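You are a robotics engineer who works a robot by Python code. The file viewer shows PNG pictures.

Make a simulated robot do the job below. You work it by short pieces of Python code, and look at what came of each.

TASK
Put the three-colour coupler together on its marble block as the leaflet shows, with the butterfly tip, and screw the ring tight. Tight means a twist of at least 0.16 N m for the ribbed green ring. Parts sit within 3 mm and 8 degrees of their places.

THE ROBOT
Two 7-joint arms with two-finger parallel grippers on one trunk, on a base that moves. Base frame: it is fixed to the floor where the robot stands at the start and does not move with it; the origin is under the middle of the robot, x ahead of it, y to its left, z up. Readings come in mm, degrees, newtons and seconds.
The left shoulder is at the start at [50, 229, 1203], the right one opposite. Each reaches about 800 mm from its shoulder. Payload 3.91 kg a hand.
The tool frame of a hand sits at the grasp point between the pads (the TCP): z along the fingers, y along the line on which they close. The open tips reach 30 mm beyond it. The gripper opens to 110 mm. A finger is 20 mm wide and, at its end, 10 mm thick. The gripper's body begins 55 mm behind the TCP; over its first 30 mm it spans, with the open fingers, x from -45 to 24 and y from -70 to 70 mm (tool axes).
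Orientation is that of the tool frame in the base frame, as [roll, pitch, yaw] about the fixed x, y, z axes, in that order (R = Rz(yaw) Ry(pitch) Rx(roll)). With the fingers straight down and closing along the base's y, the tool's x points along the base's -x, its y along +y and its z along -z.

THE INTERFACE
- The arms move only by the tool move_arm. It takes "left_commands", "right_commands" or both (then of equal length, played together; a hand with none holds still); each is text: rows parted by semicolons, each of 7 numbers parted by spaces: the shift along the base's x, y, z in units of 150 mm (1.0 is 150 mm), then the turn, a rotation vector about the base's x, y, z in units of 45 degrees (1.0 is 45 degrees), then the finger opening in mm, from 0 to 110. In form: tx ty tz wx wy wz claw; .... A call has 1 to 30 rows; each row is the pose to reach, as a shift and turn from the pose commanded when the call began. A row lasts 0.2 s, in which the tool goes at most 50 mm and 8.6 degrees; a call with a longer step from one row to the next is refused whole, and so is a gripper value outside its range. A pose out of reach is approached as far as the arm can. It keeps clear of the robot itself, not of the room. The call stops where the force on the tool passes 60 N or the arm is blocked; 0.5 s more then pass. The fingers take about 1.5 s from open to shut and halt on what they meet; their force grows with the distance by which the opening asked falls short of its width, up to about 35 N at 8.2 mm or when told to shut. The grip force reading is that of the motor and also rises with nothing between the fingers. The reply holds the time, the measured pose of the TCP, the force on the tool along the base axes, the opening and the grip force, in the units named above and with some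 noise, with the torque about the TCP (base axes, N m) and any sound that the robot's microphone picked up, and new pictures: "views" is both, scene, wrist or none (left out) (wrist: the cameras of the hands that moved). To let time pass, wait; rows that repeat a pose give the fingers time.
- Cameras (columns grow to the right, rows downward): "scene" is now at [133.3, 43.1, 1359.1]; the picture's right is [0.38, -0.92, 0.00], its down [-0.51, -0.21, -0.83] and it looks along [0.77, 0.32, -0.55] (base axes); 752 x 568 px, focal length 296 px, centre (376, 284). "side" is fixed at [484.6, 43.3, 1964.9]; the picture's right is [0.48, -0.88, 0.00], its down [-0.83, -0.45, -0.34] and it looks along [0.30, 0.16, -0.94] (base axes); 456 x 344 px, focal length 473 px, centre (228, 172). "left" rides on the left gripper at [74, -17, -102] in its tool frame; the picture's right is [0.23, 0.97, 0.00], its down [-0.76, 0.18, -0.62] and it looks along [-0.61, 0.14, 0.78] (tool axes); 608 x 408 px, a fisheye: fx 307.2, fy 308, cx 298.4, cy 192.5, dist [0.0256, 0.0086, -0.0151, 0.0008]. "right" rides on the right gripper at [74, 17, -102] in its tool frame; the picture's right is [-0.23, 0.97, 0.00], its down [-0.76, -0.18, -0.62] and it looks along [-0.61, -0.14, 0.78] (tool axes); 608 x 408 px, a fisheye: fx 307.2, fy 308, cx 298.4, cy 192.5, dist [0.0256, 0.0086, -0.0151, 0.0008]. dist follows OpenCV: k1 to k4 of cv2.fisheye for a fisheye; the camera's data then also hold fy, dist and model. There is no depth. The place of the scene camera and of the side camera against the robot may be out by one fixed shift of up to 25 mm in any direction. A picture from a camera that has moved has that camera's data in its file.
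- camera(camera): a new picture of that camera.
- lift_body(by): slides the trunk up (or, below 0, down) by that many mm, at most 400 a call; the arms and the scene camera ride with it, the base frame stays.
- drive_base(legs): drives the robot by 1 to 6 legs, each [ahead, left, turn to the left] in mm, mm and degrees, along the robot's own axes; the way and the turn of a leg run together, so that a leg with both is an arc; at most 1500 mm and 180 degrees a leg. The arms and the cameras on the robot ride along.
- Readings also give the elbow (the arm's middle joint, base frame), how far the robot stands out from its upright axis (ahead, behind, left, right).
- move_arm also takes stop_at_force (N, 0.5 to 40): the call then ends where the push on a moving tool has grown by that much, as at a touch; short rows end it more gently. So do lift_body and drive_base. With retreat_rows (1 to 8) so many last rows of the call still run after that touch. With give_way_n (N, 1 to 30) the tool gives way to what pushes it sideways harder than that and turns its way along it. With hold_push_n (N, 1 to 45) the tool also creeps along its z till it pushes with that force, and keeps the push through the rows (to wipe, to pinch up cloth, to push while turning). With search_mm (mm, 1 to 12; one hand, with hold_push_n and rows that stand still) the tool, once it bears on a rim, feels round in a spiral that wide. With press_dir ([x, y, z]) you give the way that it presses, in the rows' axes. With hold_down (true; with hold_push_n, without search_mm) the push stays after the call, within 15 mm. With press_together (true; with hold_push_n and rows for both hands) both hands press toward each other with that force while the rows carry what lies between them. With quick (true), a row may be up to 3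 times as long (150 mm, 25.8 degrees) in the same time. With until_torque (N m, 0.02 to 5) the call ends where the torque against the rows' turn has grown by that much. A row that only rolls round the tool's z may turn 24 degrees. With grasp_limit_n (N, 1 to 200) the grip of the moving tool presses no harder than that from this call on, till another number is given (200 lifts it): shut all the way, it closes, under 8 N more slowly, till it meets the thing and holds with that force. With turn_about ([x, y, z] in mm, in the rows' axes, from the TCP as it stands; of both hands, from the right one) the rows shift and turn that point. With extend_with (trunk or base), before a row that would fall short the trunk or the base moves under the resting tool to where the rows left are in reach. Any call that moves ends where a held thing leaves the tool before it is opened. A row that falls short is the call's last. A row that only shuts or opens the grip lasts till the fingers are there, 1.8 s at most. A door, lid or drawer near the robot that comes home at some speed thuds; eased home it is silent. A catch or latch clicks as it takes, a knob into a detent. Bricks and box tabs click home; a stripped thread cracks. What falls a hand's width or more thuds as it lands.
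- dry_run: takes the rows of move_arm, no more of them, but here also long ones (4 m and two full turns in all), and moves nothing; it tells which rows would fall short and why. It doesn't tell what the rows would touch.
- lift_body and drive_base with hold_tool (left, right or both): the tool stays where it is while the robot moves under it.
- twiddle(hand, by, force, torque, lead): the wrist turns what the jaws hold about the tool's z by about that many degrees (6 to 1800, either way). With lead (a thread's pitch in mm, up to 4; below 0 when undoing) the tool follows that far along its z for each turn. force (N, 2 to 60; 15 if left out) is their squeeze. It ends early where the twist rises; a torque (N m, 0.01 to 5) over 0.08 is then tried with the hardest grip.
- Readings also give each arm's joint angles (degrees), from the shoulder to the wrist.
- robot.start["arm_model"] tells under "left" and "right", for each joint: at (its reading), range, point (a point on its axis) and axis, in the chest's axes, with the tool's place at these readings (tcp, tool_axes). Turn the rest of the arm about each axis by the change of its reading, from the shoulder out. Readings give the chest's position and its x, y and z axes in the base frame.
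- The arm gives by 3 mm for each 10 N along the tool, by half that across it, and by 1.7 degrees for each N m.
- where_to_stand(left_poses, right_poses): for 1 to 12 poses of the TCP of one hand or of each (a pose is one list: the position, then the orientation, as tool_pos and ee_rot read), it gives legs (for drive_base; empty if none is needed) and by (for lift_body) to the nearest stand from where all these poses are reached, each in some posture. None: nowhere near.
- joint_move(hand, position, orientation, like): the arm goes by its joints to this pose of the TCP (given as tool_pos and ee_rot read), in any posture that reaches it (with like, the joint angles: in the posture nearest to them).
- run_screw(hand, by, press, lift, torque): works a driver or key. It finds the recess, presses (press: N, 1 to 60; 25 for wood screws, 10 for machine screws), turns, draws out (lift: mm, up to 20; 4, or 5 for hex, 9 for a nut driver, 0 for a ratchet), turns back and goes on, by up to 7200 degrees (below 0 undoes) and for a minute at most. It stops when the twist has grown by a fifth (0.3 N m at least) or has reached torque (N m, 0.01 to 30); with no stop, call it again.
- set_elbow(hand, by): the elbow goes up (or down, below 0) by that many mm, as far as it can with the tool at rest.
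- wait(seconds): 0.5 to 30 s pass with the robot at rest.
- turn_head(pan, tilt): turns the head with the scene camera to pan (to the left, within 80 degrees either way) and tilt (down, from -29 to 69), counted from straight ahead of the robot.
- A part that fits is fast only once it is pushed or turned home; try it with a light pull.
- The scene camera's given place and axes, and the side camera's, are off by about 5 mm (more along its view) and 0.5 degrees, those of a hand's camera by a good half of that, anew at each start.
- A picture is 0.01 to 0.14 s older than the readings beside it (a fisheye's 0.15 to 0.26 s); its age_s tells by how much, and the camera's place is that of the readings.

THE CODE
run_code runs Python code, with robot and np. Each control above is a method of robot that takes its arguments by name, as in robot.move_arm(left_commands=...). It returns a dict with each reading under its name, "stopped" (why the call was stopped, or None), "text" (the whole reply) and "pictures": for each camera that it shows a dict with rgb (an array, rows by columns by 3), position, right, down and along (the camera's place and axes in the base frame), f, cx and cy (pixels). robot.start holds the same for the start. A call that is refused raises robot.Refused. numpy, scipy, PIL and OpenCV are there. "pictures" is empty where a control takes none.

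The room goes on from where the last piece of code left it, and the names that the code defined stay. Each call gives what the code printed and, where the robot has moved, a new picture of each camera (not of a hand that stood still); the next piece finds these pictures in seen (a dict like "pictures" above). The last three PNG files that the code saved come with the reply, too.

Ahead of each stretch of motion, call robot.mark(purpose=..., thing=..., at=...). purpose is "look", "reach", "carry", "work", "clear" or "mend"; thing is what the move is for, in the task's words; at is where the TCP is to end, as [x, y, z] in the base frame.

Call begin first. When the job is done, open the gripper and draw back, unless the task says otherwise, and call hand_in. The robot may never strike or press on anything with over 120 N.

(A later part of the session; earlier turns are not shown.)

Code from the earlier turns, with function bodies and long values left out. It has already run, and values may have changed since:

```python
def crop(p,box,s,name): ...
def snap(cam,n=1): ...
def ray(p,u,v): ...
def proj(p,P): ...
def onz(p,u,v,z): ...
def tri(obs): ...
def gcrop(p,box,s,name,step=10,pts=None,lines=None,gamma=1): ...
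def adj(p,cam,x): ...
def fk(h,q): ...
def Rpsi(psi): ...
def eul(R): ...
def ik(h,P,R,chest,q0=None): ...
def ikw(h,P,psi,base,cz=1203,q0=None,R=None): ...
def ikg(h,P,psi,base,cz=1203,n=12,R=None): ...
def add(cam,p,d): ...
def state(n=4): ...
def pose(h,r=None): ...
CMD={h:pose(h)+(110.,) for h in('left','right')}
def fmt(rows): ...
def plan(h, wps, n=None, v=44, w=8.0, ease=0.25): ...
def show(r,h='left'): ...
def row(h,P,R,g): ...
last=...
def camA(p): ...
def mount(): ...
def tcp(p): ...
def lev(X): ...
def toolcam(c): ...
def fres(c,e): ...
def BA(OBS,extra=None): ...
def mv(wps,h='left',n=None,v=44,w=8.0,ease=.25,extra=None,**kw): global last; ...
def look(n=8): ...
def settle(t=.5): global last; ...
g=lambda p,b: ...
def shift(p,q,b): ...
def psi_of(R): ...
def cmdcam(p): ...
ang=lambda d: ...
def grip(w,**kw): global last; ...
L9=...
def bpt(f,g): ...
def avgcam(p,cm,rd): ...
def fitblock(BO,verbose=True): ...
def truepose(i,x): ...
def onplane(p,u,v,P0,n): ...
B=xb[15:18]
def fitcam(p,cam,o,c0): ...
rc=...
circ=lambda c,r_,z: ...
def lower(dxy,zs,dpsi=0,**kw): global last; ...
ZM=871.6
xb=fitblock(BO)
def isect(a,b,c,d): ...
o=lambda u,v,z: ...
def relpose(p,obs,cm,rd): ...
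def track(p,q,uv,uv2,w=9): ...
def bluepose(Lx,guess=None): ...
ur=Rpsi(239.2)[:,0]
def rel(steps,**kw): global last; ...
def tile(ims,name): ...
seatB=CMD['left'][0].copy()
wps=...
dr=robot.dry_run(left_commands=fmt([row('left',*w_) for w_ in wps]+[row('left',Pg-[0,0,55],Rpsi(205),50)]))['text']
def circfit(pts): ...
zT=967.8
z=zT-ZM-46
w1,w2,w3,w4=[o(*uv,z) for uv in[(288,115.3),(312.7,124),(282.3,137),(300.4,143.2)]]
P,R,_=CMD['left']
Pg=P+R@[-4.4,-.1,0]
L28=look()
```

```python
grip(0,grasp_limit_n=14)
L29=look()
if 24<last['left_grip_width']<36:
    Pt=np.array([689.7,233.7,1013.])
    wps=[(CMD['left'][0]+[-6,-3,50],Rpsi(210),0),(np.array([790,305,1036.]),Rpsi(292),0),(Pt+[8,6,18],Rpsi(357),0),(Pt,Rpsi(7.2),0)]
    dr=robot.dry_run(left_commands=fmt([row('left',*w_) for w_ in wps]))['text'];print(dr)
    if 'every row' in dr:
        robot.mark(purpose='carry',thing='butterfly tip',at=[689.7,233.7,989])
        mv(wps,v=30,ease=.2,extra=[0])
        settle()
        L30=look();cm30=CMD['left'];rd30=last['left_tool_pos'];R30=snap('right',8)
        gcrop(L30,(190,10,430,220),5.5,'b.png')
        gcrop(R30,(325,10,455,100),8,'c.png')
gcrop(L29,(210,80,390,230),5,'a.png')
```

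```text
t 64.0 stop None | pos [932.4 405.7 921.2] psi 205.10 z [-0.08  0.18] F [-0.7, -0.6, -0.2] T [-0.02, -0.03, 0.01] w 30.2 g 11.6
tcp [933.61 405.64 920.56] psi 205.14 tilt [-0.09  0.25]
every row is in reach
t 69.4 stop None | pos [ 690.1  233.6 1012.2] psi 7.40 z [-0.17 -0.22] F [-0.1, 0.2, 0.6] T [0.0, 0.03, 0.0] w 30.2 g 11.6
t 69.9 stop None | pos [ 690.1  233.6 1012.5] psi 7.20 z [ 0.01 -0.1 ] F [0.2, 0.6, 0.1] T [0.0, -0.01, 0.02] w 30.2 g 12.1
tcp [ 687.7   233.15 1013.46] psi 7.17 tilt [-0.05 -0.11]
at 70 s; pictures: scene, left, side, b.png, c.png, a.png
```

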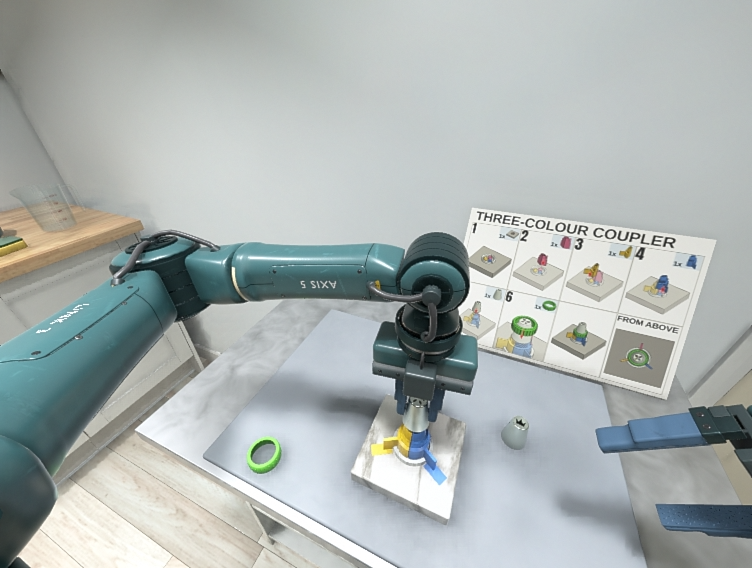

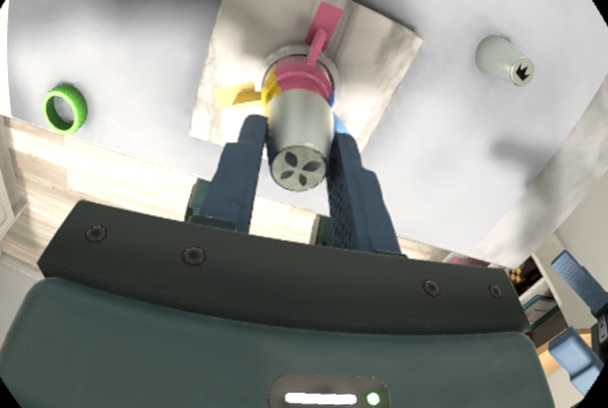

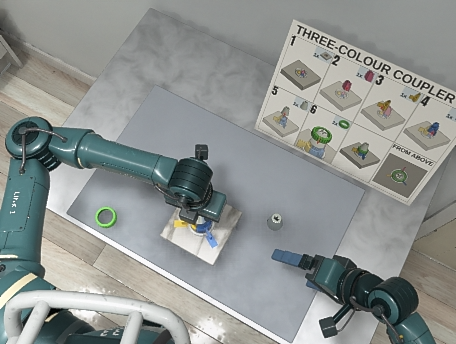

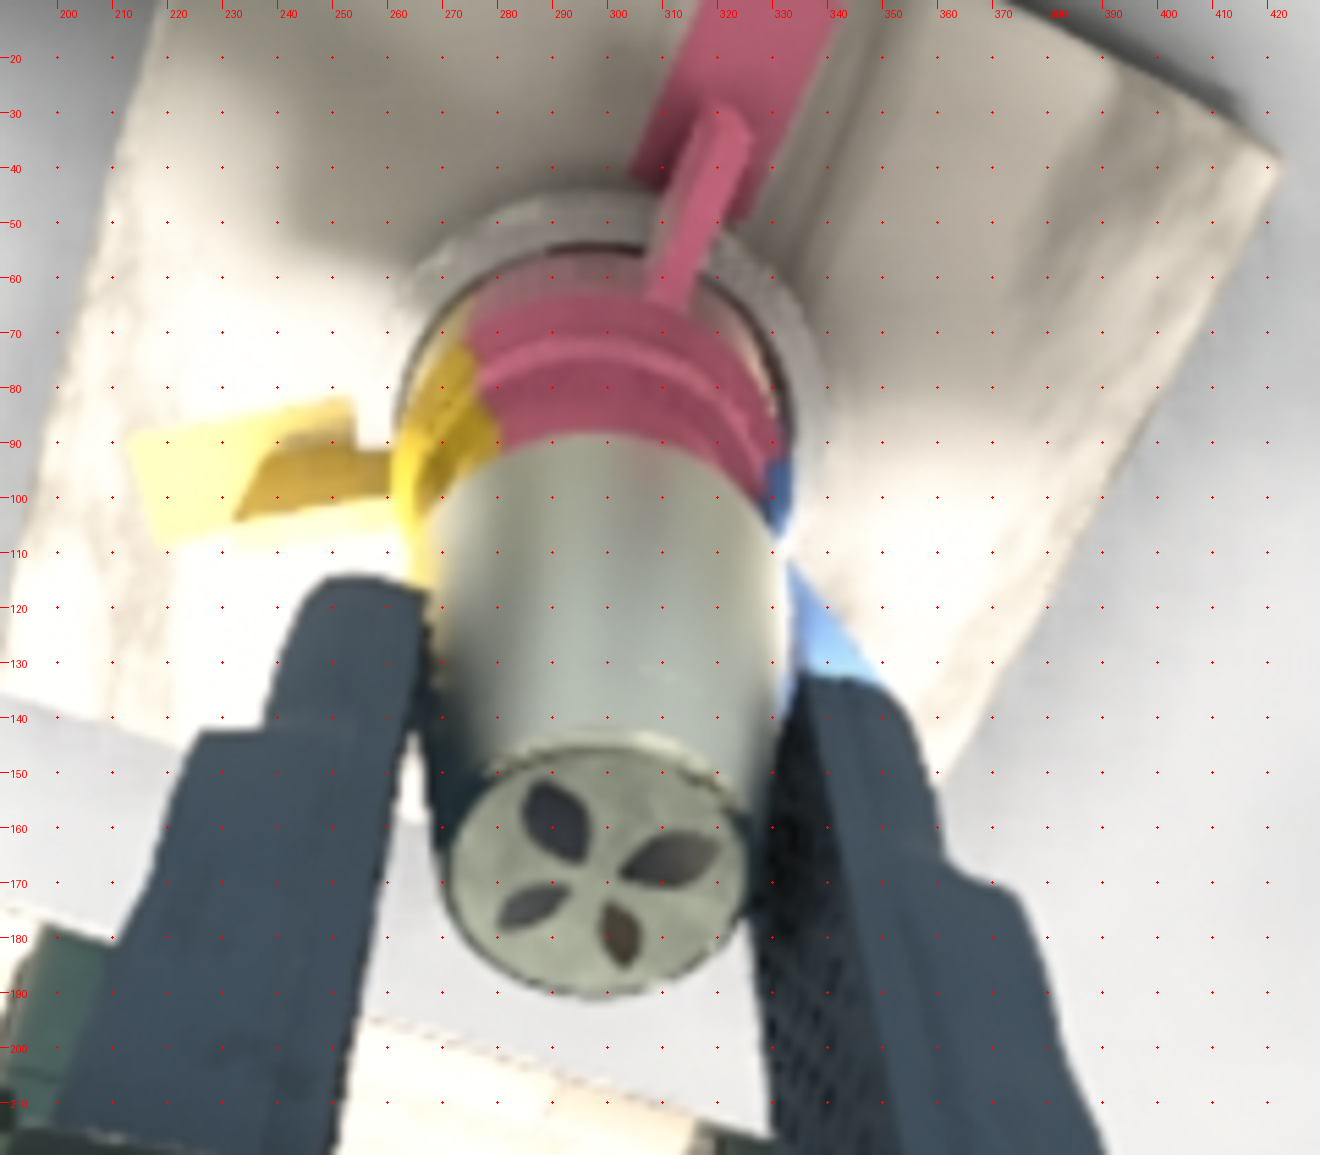

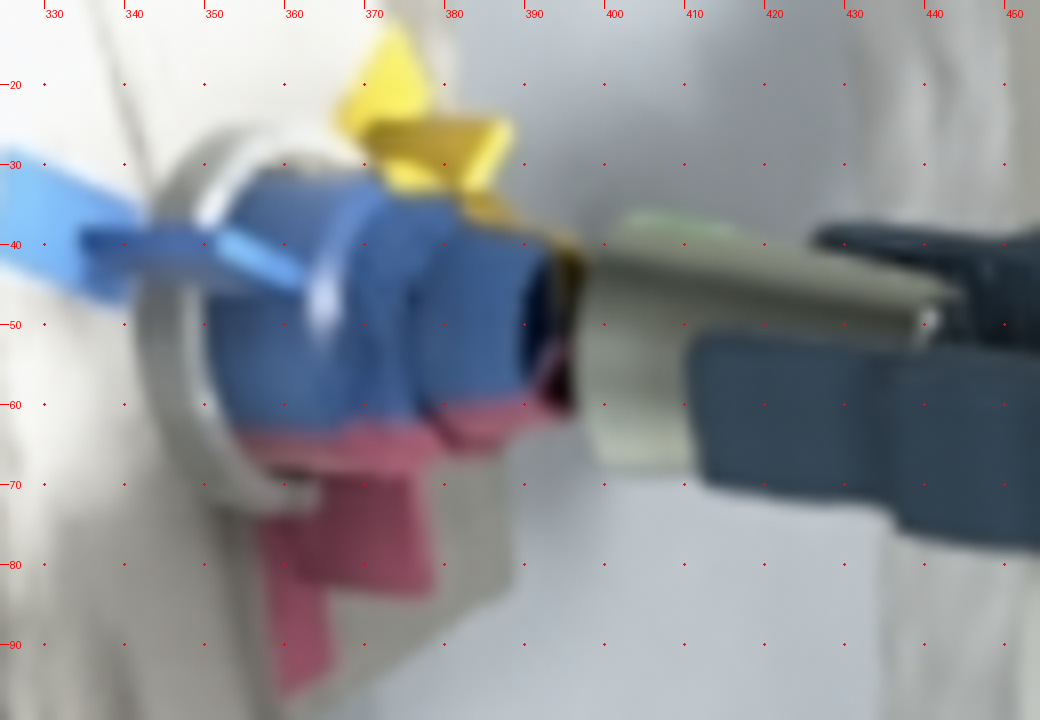

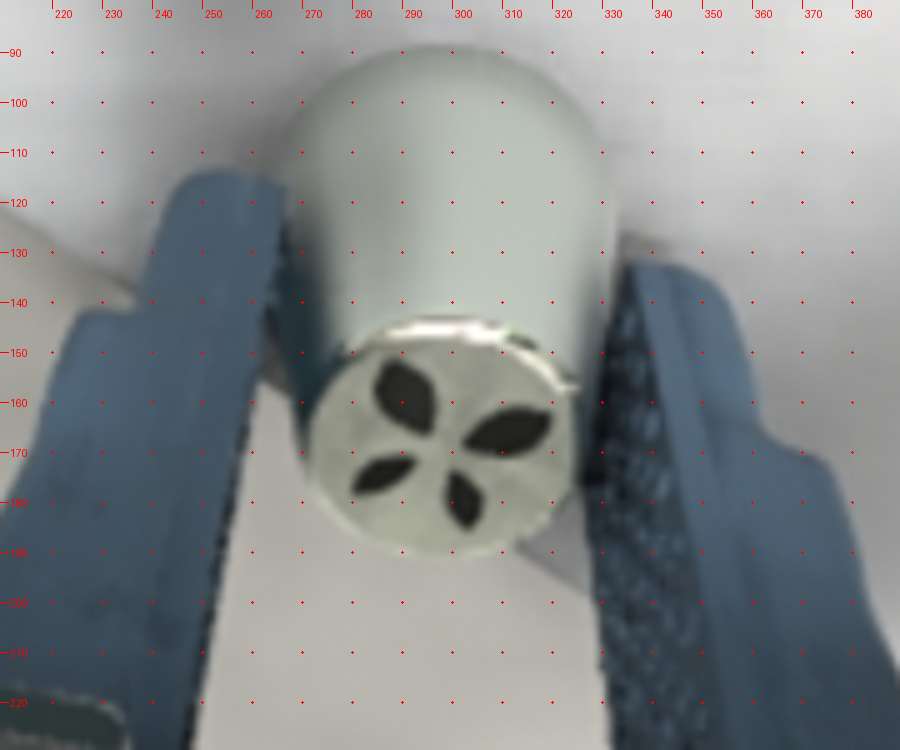

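```python
zb=49.3
cb_=circfit([o(u_,v_,zb) for u_,v_ in[(265.5,110),(270,101),(277,94),(287,89.5),(297,88.3),(307,89.7),(316,94),(324,100.5),(330,108),(333,118)]]);print('tip base',cb_)
ct_=circfit([o(u_,v_,zb-45) for u_,v_ in[(270,169),(273,178),(281,186.5),(290,190.5),(299,191.5),(309,189.5),(319,183),(325.5,170),(322,155),(311,146),(297,142.5),(284,146.5)]]);print('tip top',ct_)
P,R,pp=relpose(L30,{('mi','p',1):(303.8,41.3),('mi','p',-1):(325,49.3),('mo','y',-1):(212.3,89),('mo','y',1):(219,109.3),('mi','y',-1):(253.3,81.2),('c',1,-1):(424,38.5),('c',-1,1):(188,135.5)},cm30[0],rd30)
print(P,psi_of(R),'tip base vs centre',P+R@[*cb_[0],zb]-xb[15:18],'top',P+R@[*ct_[0],zb-45]-xb[15:18])
print('shoulder',circfit([onz(pp,u_,v_,xb[17]+27)-xb[15:18] for u_,v_ in[(260.5,97),(263,86),(268,77.5),(275,70.5),(285,65),(297,63.2),(316,67.5),(324,74.5),(331,86),(333.5,97)]]))
w1,w2,w3,w4=[onz(pp,*uv,P[2]-4.3) for uv in[(287.3,151.3),(320.6,163.5),(280,178),(303.5,186.2)]];print('wings',ang(w1+w2-w3-w4))
```

```text
tip base (array([ 1.51, -0.07]), 18.39, 0.26)
tip top (array([1.93, 0.08]), 11.67, 0.23)
fit [-0.11 -0.47  0.13  0.02 -0.02  0.07] 2.1845823383291574
[ 689.42  233.73 1012.56] 7.107517477439862 tip base vs centre [ 1.59  0.47 64.65] top [  2.04   0.47 109.65]
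shoulder (array([-0.1 ,  0.33]), 23.18, 0.2)
wings 358.1519710033373
at 70 s; pictures: none, as the robot has not moved
```

```python
robot.mark(purpose='carry',thing='butterfly tip',at=[688,233.5,988.5])
lower((-1.75,-0.2),[1010,1006,1002,998.5,995.5,993,991,989.5,988,986.8,985.8,985.8,985.8],dpsi=1.0,stop_at_force=4)
L31=look();R31=snap('right',8)
gcrop(L31,(190,10,430,220),5.5,'b.png')
gcrop(R31,(325,10,455,100),8,'c.png')
```

```text
t 72.7 stop None | pos [687.2 232.9 986.5] psi 8.10 z [ 0.01 -0.1 ] F [-0.6, 0.0, 2.5] T [-0.03, 0.03, -0.02] w 30.2 g 11.4
tcp [686.66 232.14 986.47] psi 8.05 tilt [ 0.03 -0.13]
at 73 s; pictures: scene, left, side, b.png, c.png
```

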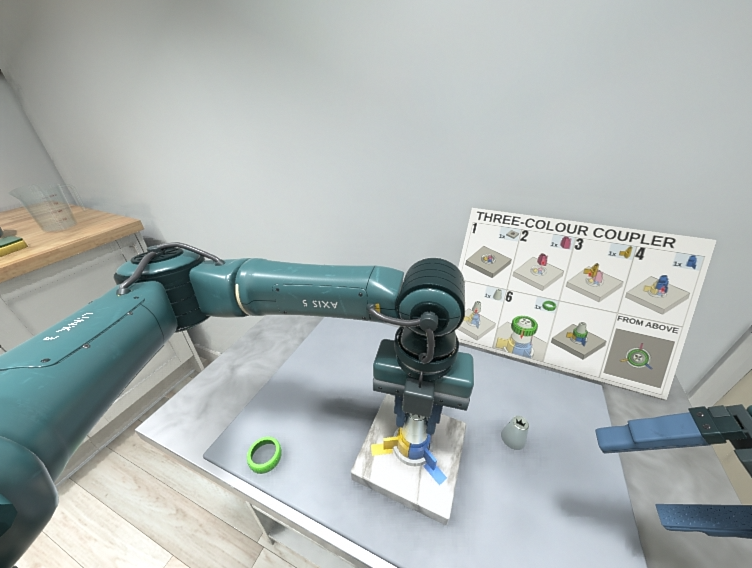

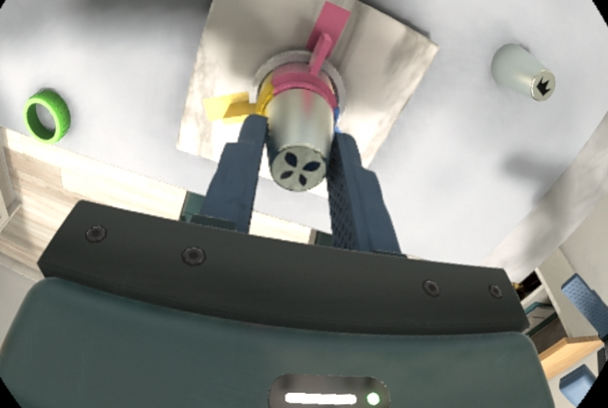

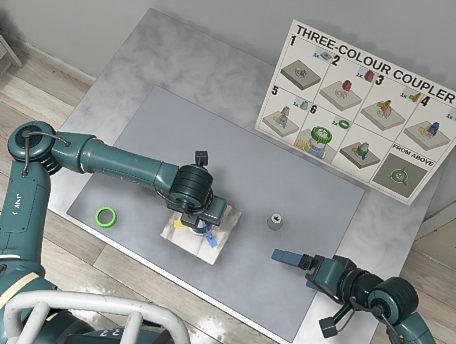

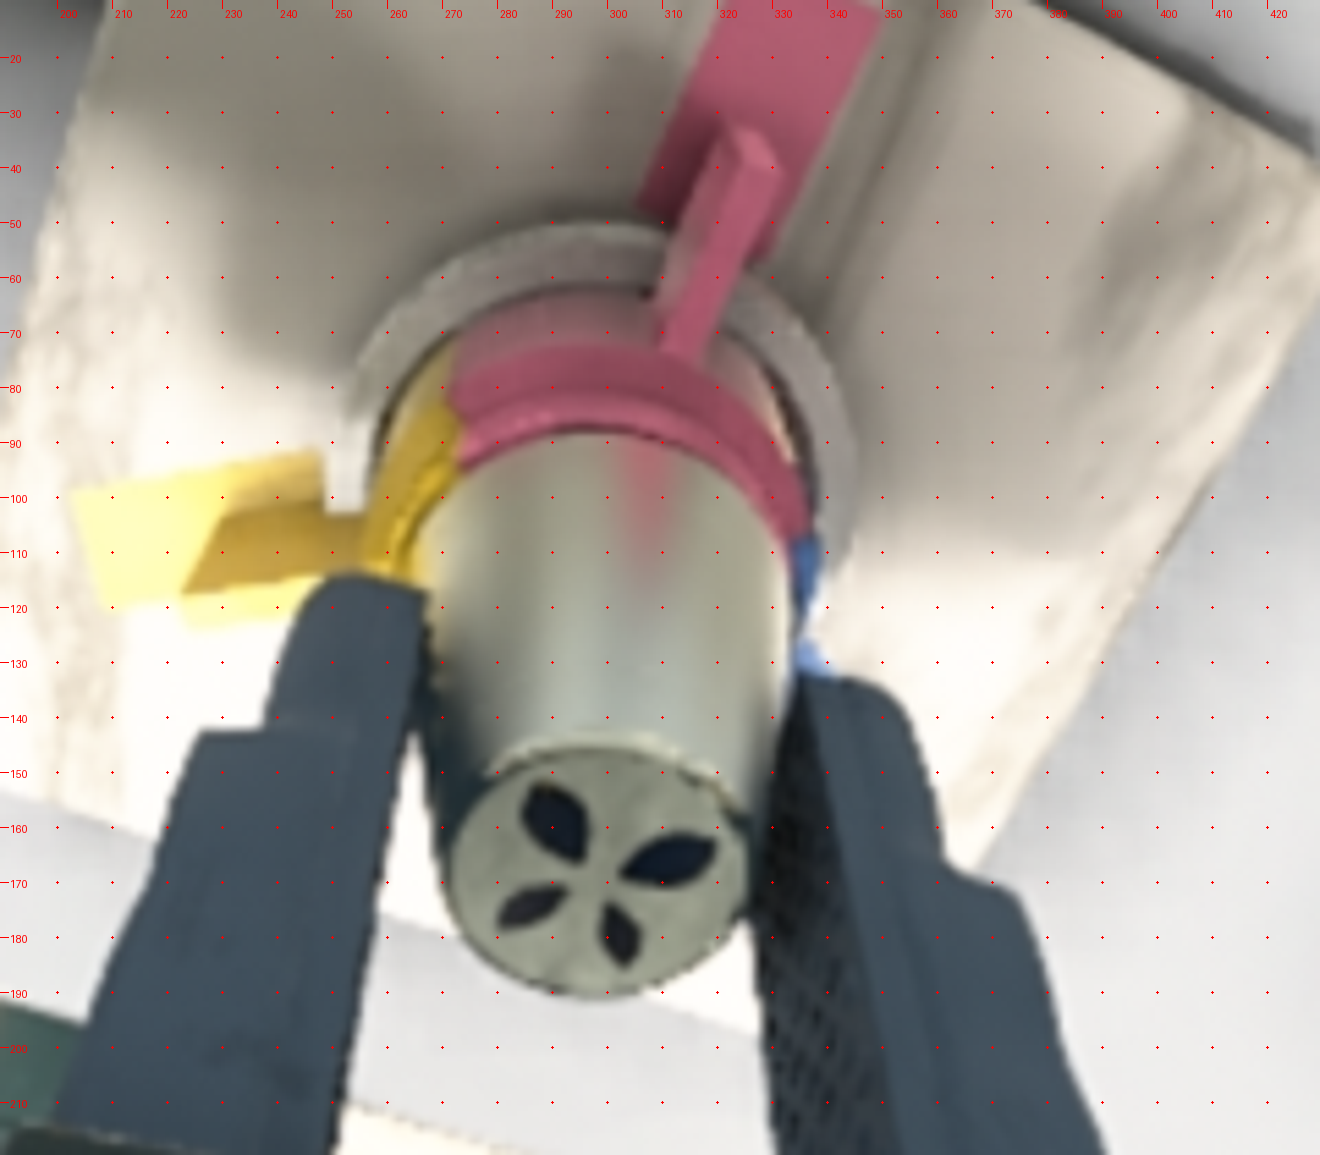

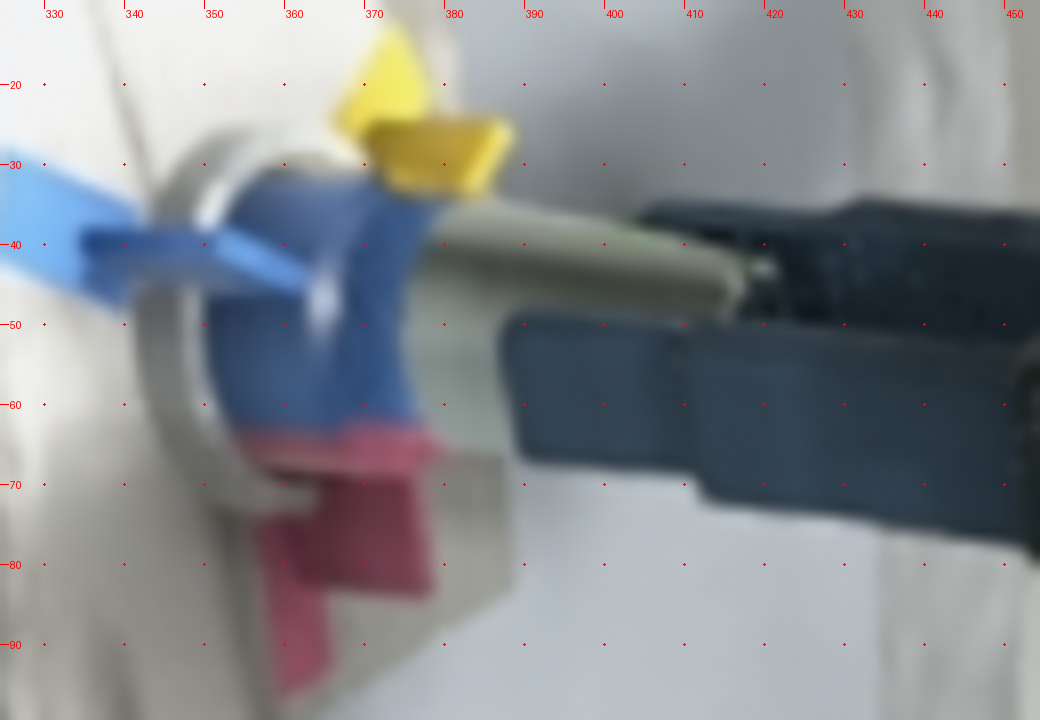

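```python
seatT=CMD['left'][0].copy();Rt_=CMD['left'][1]
Pg=np.array([599.6,437.8,950.])
wps=[(seatT+[0,0,26],Rt_,52),(seatT+[-10,26,52],Rpsi(14),60),(Pg+[12,-28,50],Rpsi(44),68),(Pg,Rpsi(50),68)]
dr=robot.dry_run(left_commands=fmt([row('left',*w_) for w_ in wps]+[row('left',Pg-[0,0,43],Rpsi(50),68),row('left',Pg+[10,-20,60],Rpsi(55),68),row('left',[689.5,233.6,1030],Rpsi(88),68),row('left',[689.5,233.6,965],Rpsi(88),68)]))['text'];print(dr)
robot.mark(purpose='clear',thing='butterfly tip',at=(seatT+[0,0,50]).tolist())
mv([(seatT+[0,0,0.6],Rt_,46)],n=1,extra=[46])
if last['left_grip_width']>38 and 'every row' in dr:
    robot.mark(purpose='reach',thing='ribbed green ring',at=Pg.tolist())
    mv(wps,v=34,ease=.5,extra=[68])
    settle();L32=look();cm32=CMD['left'];rd32=last['left_tool_pos'];R32=snap('right',8);sc32=snap('scene',8)
    gcrop(L32,(225,45,375,185),7,'a.png')
    tile([gcrop(R32,(325,10,435,100),8,None),gcrop(sc32,(368,395,458,485),8,None)],'c.png')
```

```text
every row is in reach
t 73.6 stop None | pos [687.2 232.9 986.2] psi 8.20 z [ 0.01 -0.1 ] F [0.5, 0.6, 0.2] T [-0.01, 0.04, 0.01] w 45.5 g 0.0
t 76.6 stop None | pos [600.  436.5 948.8] psi 50.00 z [-0.08  0.06] F [0.3, -1.3, -1.1] T [0.0, 0.0, -0.01] w 67.4 g 0.0
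t 77.1 stop None | pos [600.  436.3 949.2] psi 50.00 z [-0.08  0.06] F [0.0, 1.3, -0.5] T [0.0, 0.03, 0.02] w 67.4 g 0.1
tcp [598.84 434.59 949.62] psi 50.01 tilt [0.01 0.02]
at 77 s; pictures: scene, left, side, a.png, c.png
```

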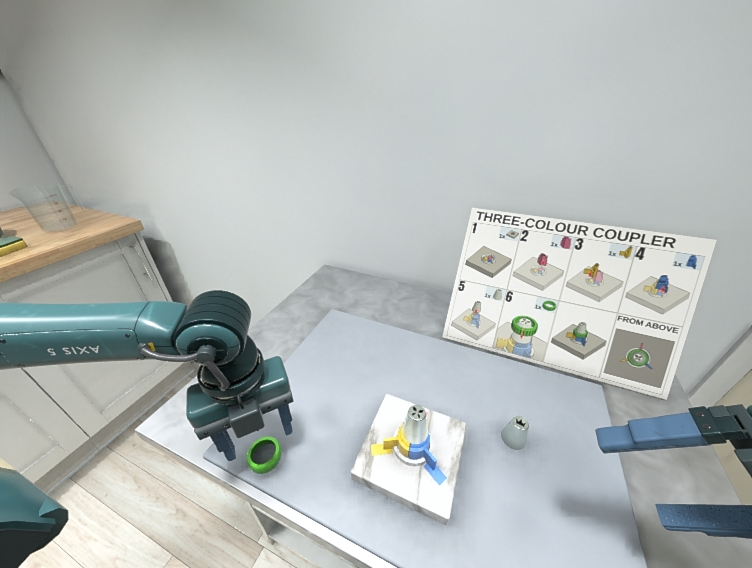

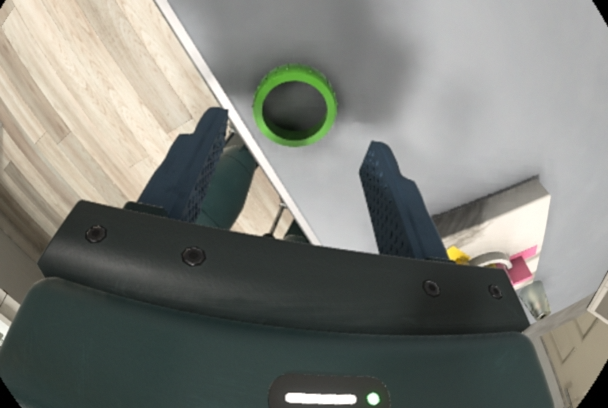

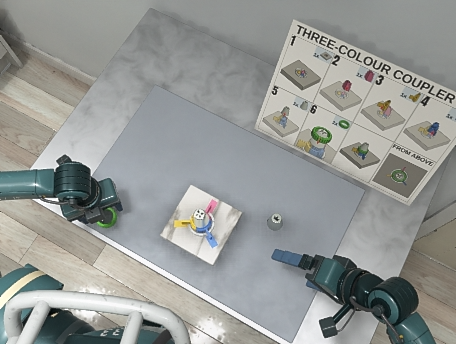

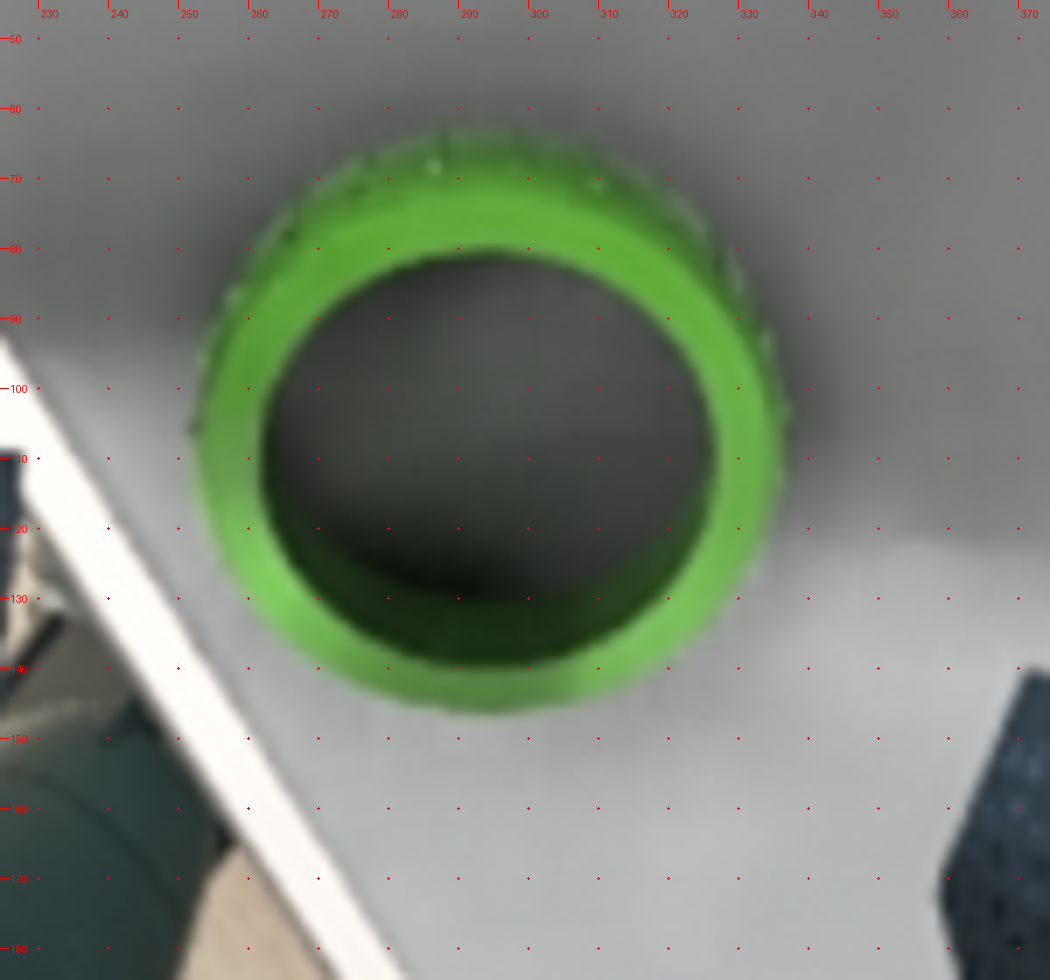

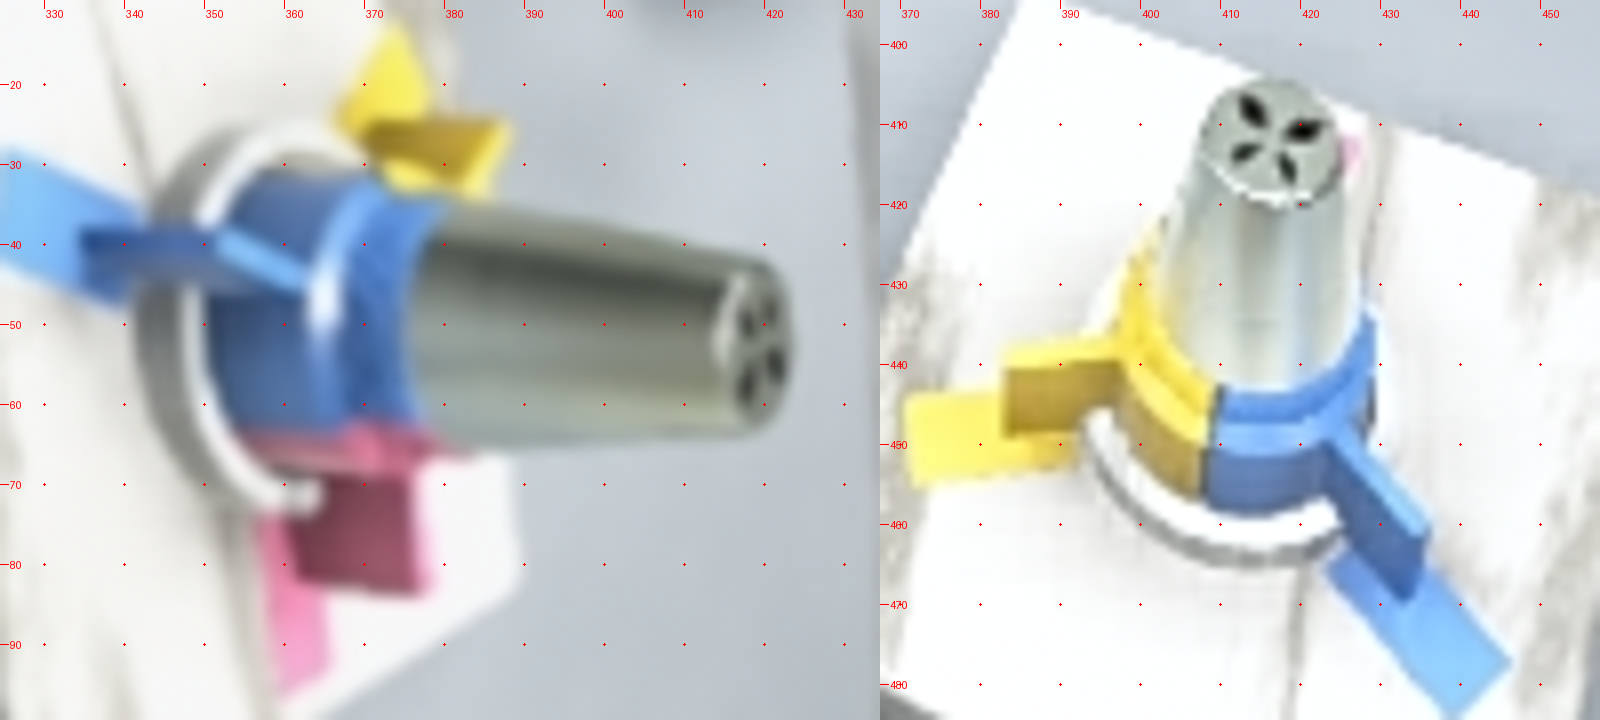

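```python
from scipy.ndimage import map_coordinates
def greenedges(p,c,angs,rmin,rmax):
    a=p['rgb'].astype(float);G=(a[...,1]-np.maximum(a[...,0],a[...,2]))
    inn=[];out=[]
    for t_ in np.radians(angs):
        rr_=np.arange(rmin,rmax,.1);uu=c[0]+rr_*np.cos(t_);vv=c[1]+rr_*np.sin(t_)
        s_=map_coordinates(G,[vv,uu],order=1);m=s_.max();ix=np.where(s_>m*.55)[0];ix2=np.where(s_>min(m*.5,18))[0]
        inn.append((uu[ix[0]],vv[ix[0]]));out.append((uu[ix2[-1]],vv[ix2[-1]]))
    return np.array(inn),np.array(out)
zT=949.5
inn,out=greenedges(L32,(294.5,110),np.arange(0,360,10),20,55)
for h in(16,18,20): print(h,circfit([o(*uv,zT-ZM-h) for uv in inn]))
print('outer bottom (near half)',circfit([o(*uv,zT-ZM-1) for uv in out[20:35]]))
print('outer top (far half)',circfit([o(*uv,zT-ZM-16) for uv in out[1:18]]))
print('inner bottom',circfit([o(*uv,zT-ZM) for uv in[(264,113),(270,120.5),(280,127),(290,129.8),(300,130),(310,127.7),(318,122),(324,115)]]))
gcrop(L32,(240,55,350,160),9,'a.png',pts=list(inn)+list(out),gamma=.6)
tile([gcrop(L31,(10,78,85,153),9,None),gcrop(L9,(25,150,100,225),9,None)],'b.png')
```

```text
16 (array([ 1.47, -2.26]), 18.35, 0.18)
18 (array([ 2.33, -2.43]), 18.13, 0.17)
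20 (array([ 3.19, -2.6 ]), 17.9, 0.17)
outer bottom (near half) (array([ 0.08, -2.22]), 24.99, 0.25)
outer top (far half) (array([ 1.97, -2.4 ]), 24.2, 0.14)
inner bottom (array([ 1.8 , -2.15]), 20.93, 0.17)
at 77 s; pictures: a.png, b.png
```

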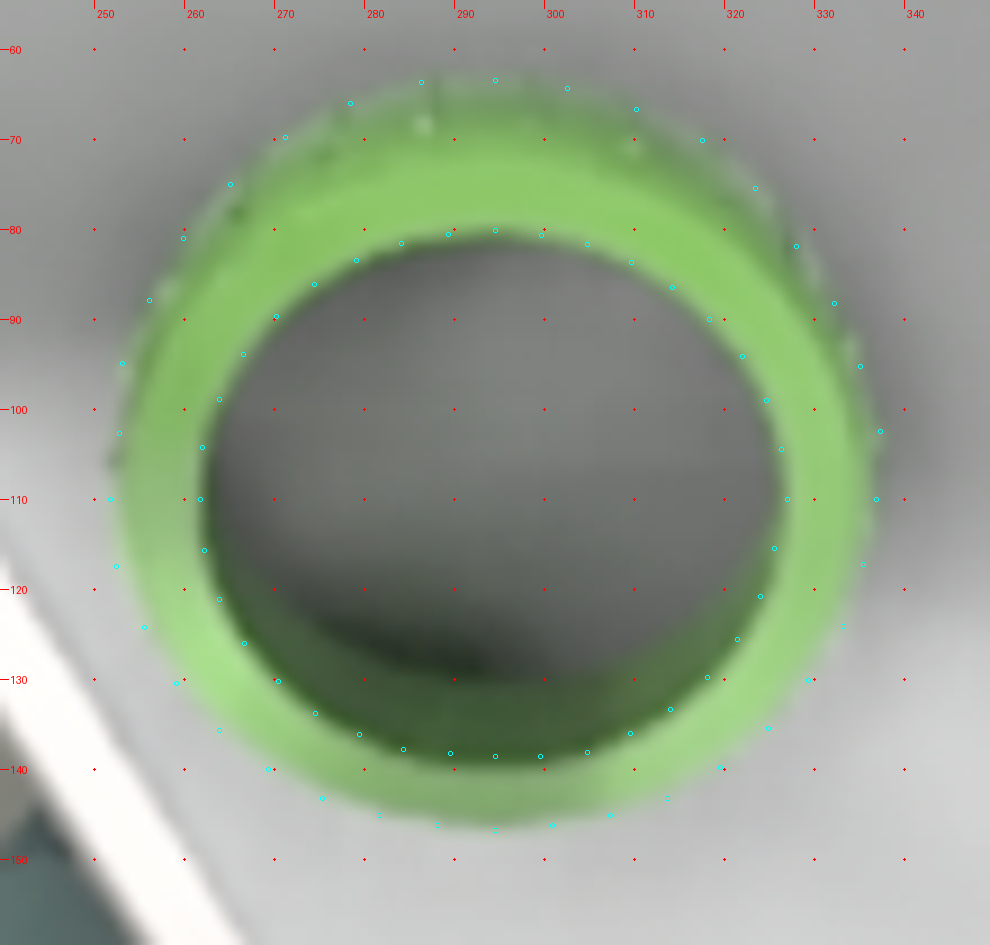

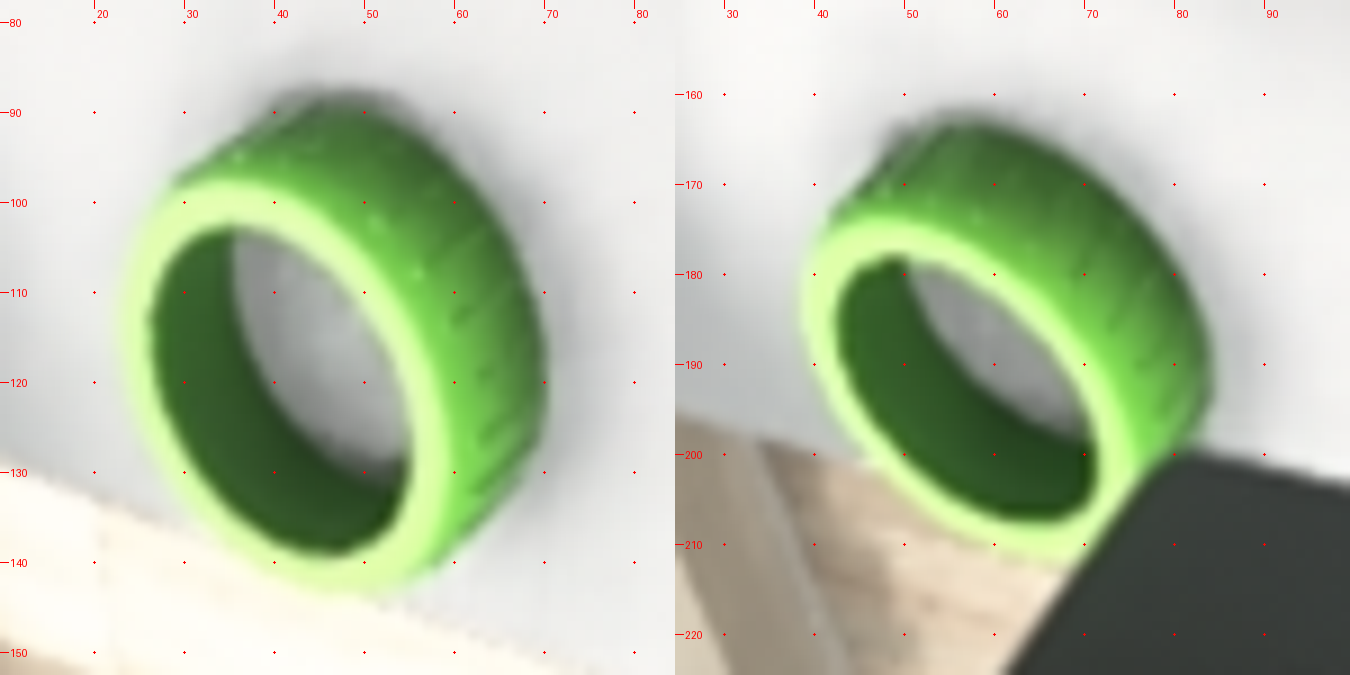

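```python
P,R,_=CMD['left'];Pg=P+R@[1.6,-2.3,0];Pg[2]=906.5
robot.mark(purpose='reach',thing='ribbed green ring',at=Pg.tolist())
mv([(Pg+[0,0,22],R,63),(Pg,R,59)],v=18,ease=.6,extra=[59])
L33=look()
inn,out=greenedges(L33,(301,137),np.arange(0,360,10),25,66)
print(circfit([o(*uv,last['left_tool_pos'][2]-ZM-17) for uv in inn]))
gcrop(L33,(210,60,390,210),6,'a.png',pts=inn)
```

```text
t 78.3 stop None | pos [598.3 439.3 906.2] psi 49.90 z [-0.08  0.06] F [-0.6, -0.1, 0.7] T [0.01, -0.01, 0.01] w 60.4 g 0.1
tcp [597.21 439.14 906.63] psi 49.94 tilt [-0.13  0.08]
(array([2.95, 0.48]), 17.81, 0.68)
at 78 s; pictures: scene, left, side, a.png
```

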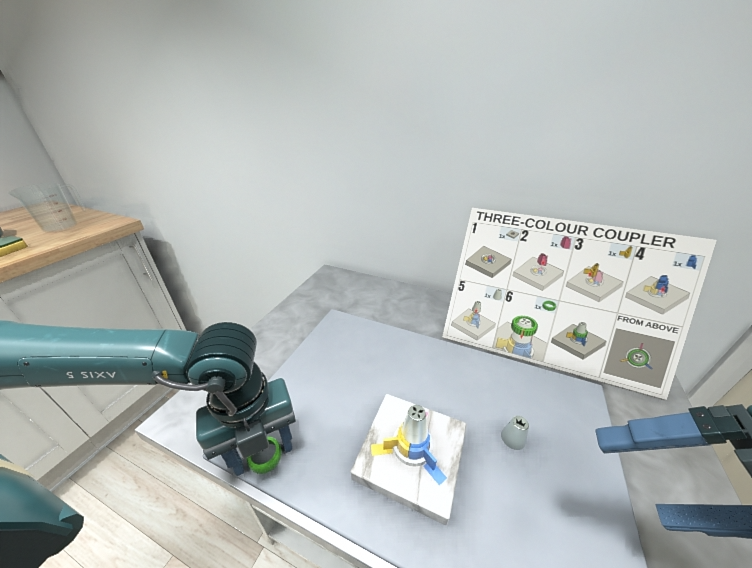

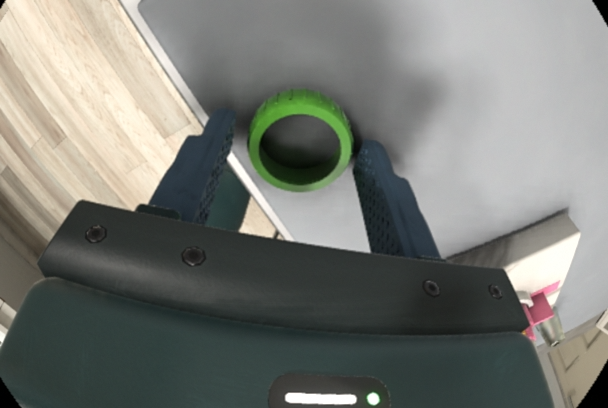

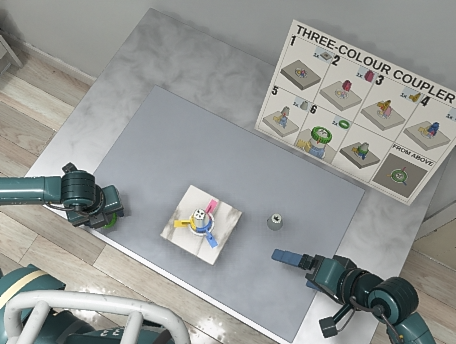

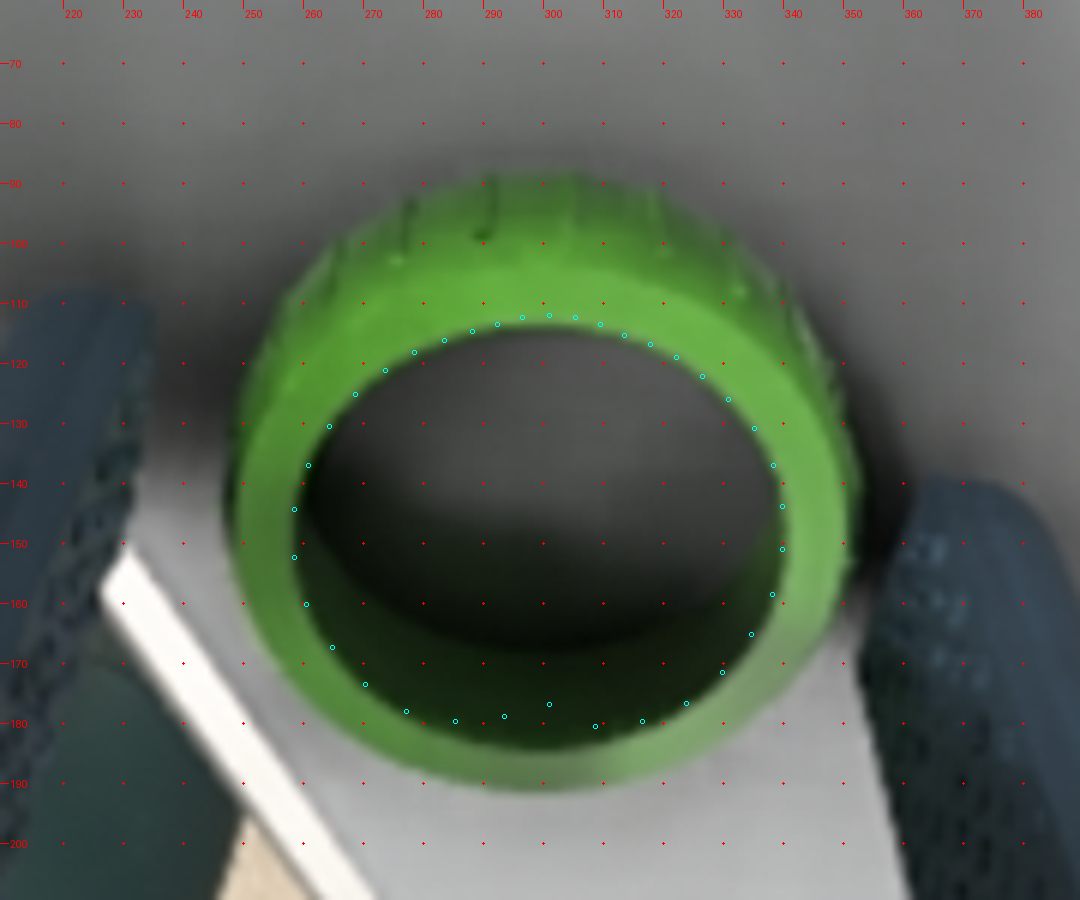

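```python
def gradedge(p,c,ax,angs,span=4,sign=1):
    G=p['rgb'].astype(float)[...,1];pts=[]
    for t_ in np.radians(angs):
        b=np.array([ax[0]*np.cos(t_),ax[1]*np.sin(t_)]);n=b/np.linalg.norm(b);s_=np.arange(-span,span,.1)
        uv=np.array(c)+b+s_[:,None]*n
        f=lambda d:map_coordinates(G,[uv[:,1]+d*n[1],uv[:,0]+d*n[0]],order=1)
        pts.append(uv[np.argmax(sign*(f(1)-f(-1)))])
    return np.array(pts)
i33=gradedge(L33,(299.7,149),(41.3,35.4),np.arange(0,360,10));i32=gradedge(L32,(294.5,110),(32.7,29.8),np.arange(0,360,10))
for h in(15,16,17,18): print(h,circfit([o(*uv,906.4-ZM-h) for uv in i33]),circfit([o(*uv,949.5-ZM-h) for uv in i32]))
print('inner bottom',circfit([o(*uv,906.4-ZM) for uv in[(262,149),(270,158),(280,164.5),(290,167.5),(300,168.3),(310,167),(320,163),(330,156)]]))
print('outer bottom',circfit([o(*uv,906.4-ZM-.5) for uv in[(255,111),(264,100),(277,92.3),(291,88.5),(305,88.3),(319,91),(331,98),(341,108)]]))
print('outer far',o(300,192,906.4-ZM-15),'outer near',o(300,88.3,906.4-ZM))
```

```text
15 (array([0.78, 1.05]), 18.61, 0.1) (array([ 0.69, -2.04]), 18.64, 0.12)
16 (array([1.36, 0.91]), 18.45, 0.1) (array([ 1.12, -2.13]), 18.52, 0.12)
17 (array([1.95, 0.76]), 18.29, 0.1) (array([ 1.55, -2.21]), 18.41, 0.12)
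18 (array([2.54, 0.62]), 18.14, 0.1) (array([ 1.99, -2.3 ]), 18.29, 0.12)
inner bottom (array([1.77, 0.42]), 20.46, 0.05)
outer bottom (array([1.08, 0.74]), 24.66, 0.1)
outer far [-21.78   6.76  19.8 ] outer near [24.74 -4.49 34.8 ]
at 78 s; pictures: none, as the robot has not moved
```

```python
P,R,_=CMD['left']
mv([(P+R@[1.5,.7,0],R,55)],n=1,extra=[0],grasp_limit_n=9)
L34=look()
if 43<last['left_grip_width']<52:
    Pt=np.array([689.6,233.7,1027.])
    wps=[(CMD['left'][0]+[3,-8,60],Rpsi(53),0),(np.array([655,315,1040.]),Rpsi(76),0),(Pt+[-3,7,16],Rpsi(93),0),(Pt,Rpsi(95),0)]
    dr=robot.dry_run(left_commands=fmt([row('left',*w_) for w_ in wps]+[row('left',Pt-[0,0,66],Rpsi(95),0)]))['text'];print(dr)
    if 'every row' in dr:
        robot.mark(purpose='carry',thing='ribbed green ring',at=[689.6,233.7,970])
        mv(wps,v=32,ease=.5,extra=[0])
        settle()
        L35=look();cm35=CMD['left'];rd35=last['left_tool_pos'];R35=snap('right',8)
        gcrop(L35,(180,0,430,210),5.5,'b.png')
        gcrop(R35,(325,10,465,100),8,'c.png')
        print(last['text'])
```

```text
t 79.6 stop None | pos [600.5 441.2 904.6] psi 49.90 z [-0.08  0.06] F [0.4, 0.9, 0.4] T [0.0, -0.04, -0.01] w 48.0 g 5.7
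tcp [600.14 440.11 905.71] psi 49.86 tilt [-0.    0.03]
every row is in reach
t 83.6 stop None | pos [ 690.3  233.3 1027. ] psi 95.10 z [-0.11  0.09] F [-0.2, 0.6, -0.4] T [0.0, 0.02, -0.03] w 48.0 g 5.8
t 84.1 stop None | pos [ 690.2  233.3 1027. ] psi 95.00 z [-0.11  0.09] F [0.4, 0.2, -0.3] T [0.02, -0.03, 0.0] w 48.0 g 6.3
tcp [ 689.29  233.59 1026.8 ] psi 94.96 tilt [-0.03  0.1 ]
t: 84.1
left_tool_pos: [690.2, 233.3, 1027.0]
left_ee_rot: [-179.9, -0.1, 95.0]
left_ft_force: [0.4, 0.2, -0.3]
left_mean force: [0.0, 0.01, 0.26]
left_torque: [0.02, -0.03, 0.0]
left_grip_width: 48.0
left_grasp_force: 6.3
left_joint angles: [118.2, 28.8, -118.8, 115.8, -72.6, 67.6, 172.3]
left_elbow: [609.2, 505.2, 1327.0]
right_tool_pos: [671.1, -7.9, 1045.3]
right_ee_rot: [135.0, 0.1, -179.8]
right_ft_force: [0.0, 0.5, -0.4]
right_mean force: [0.04, -0.12, -0.17]
right_torque: [0.0, 0.01, -0.01]
right_grip_width: 110.2
right_grasp_force: 0.0
right_joint angles: [64.3, 68.5, -65.3, 124.4, -68.2, 60.3, -133.3]
right_elbow: [477.9, -369.2, 1153.9]
trunk travel left (down, up): [-423.0, 80.0]
robot x, y, heading: [311.2, 140.6, -0.2]
stands out: [440.0, 295.0, 431.0, 578.0]
chest position: [307.9, 140.1, 1201.8]
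chest axes: [[1.0, -0.0032, 0.0], [0.0032, 1.0, 0.0], [0.0, 0.0, 1.0]]
head pan, tilt: [22.5, 33.7]
at 84 s; pictures: scene, left, side, b.png, c.png
```

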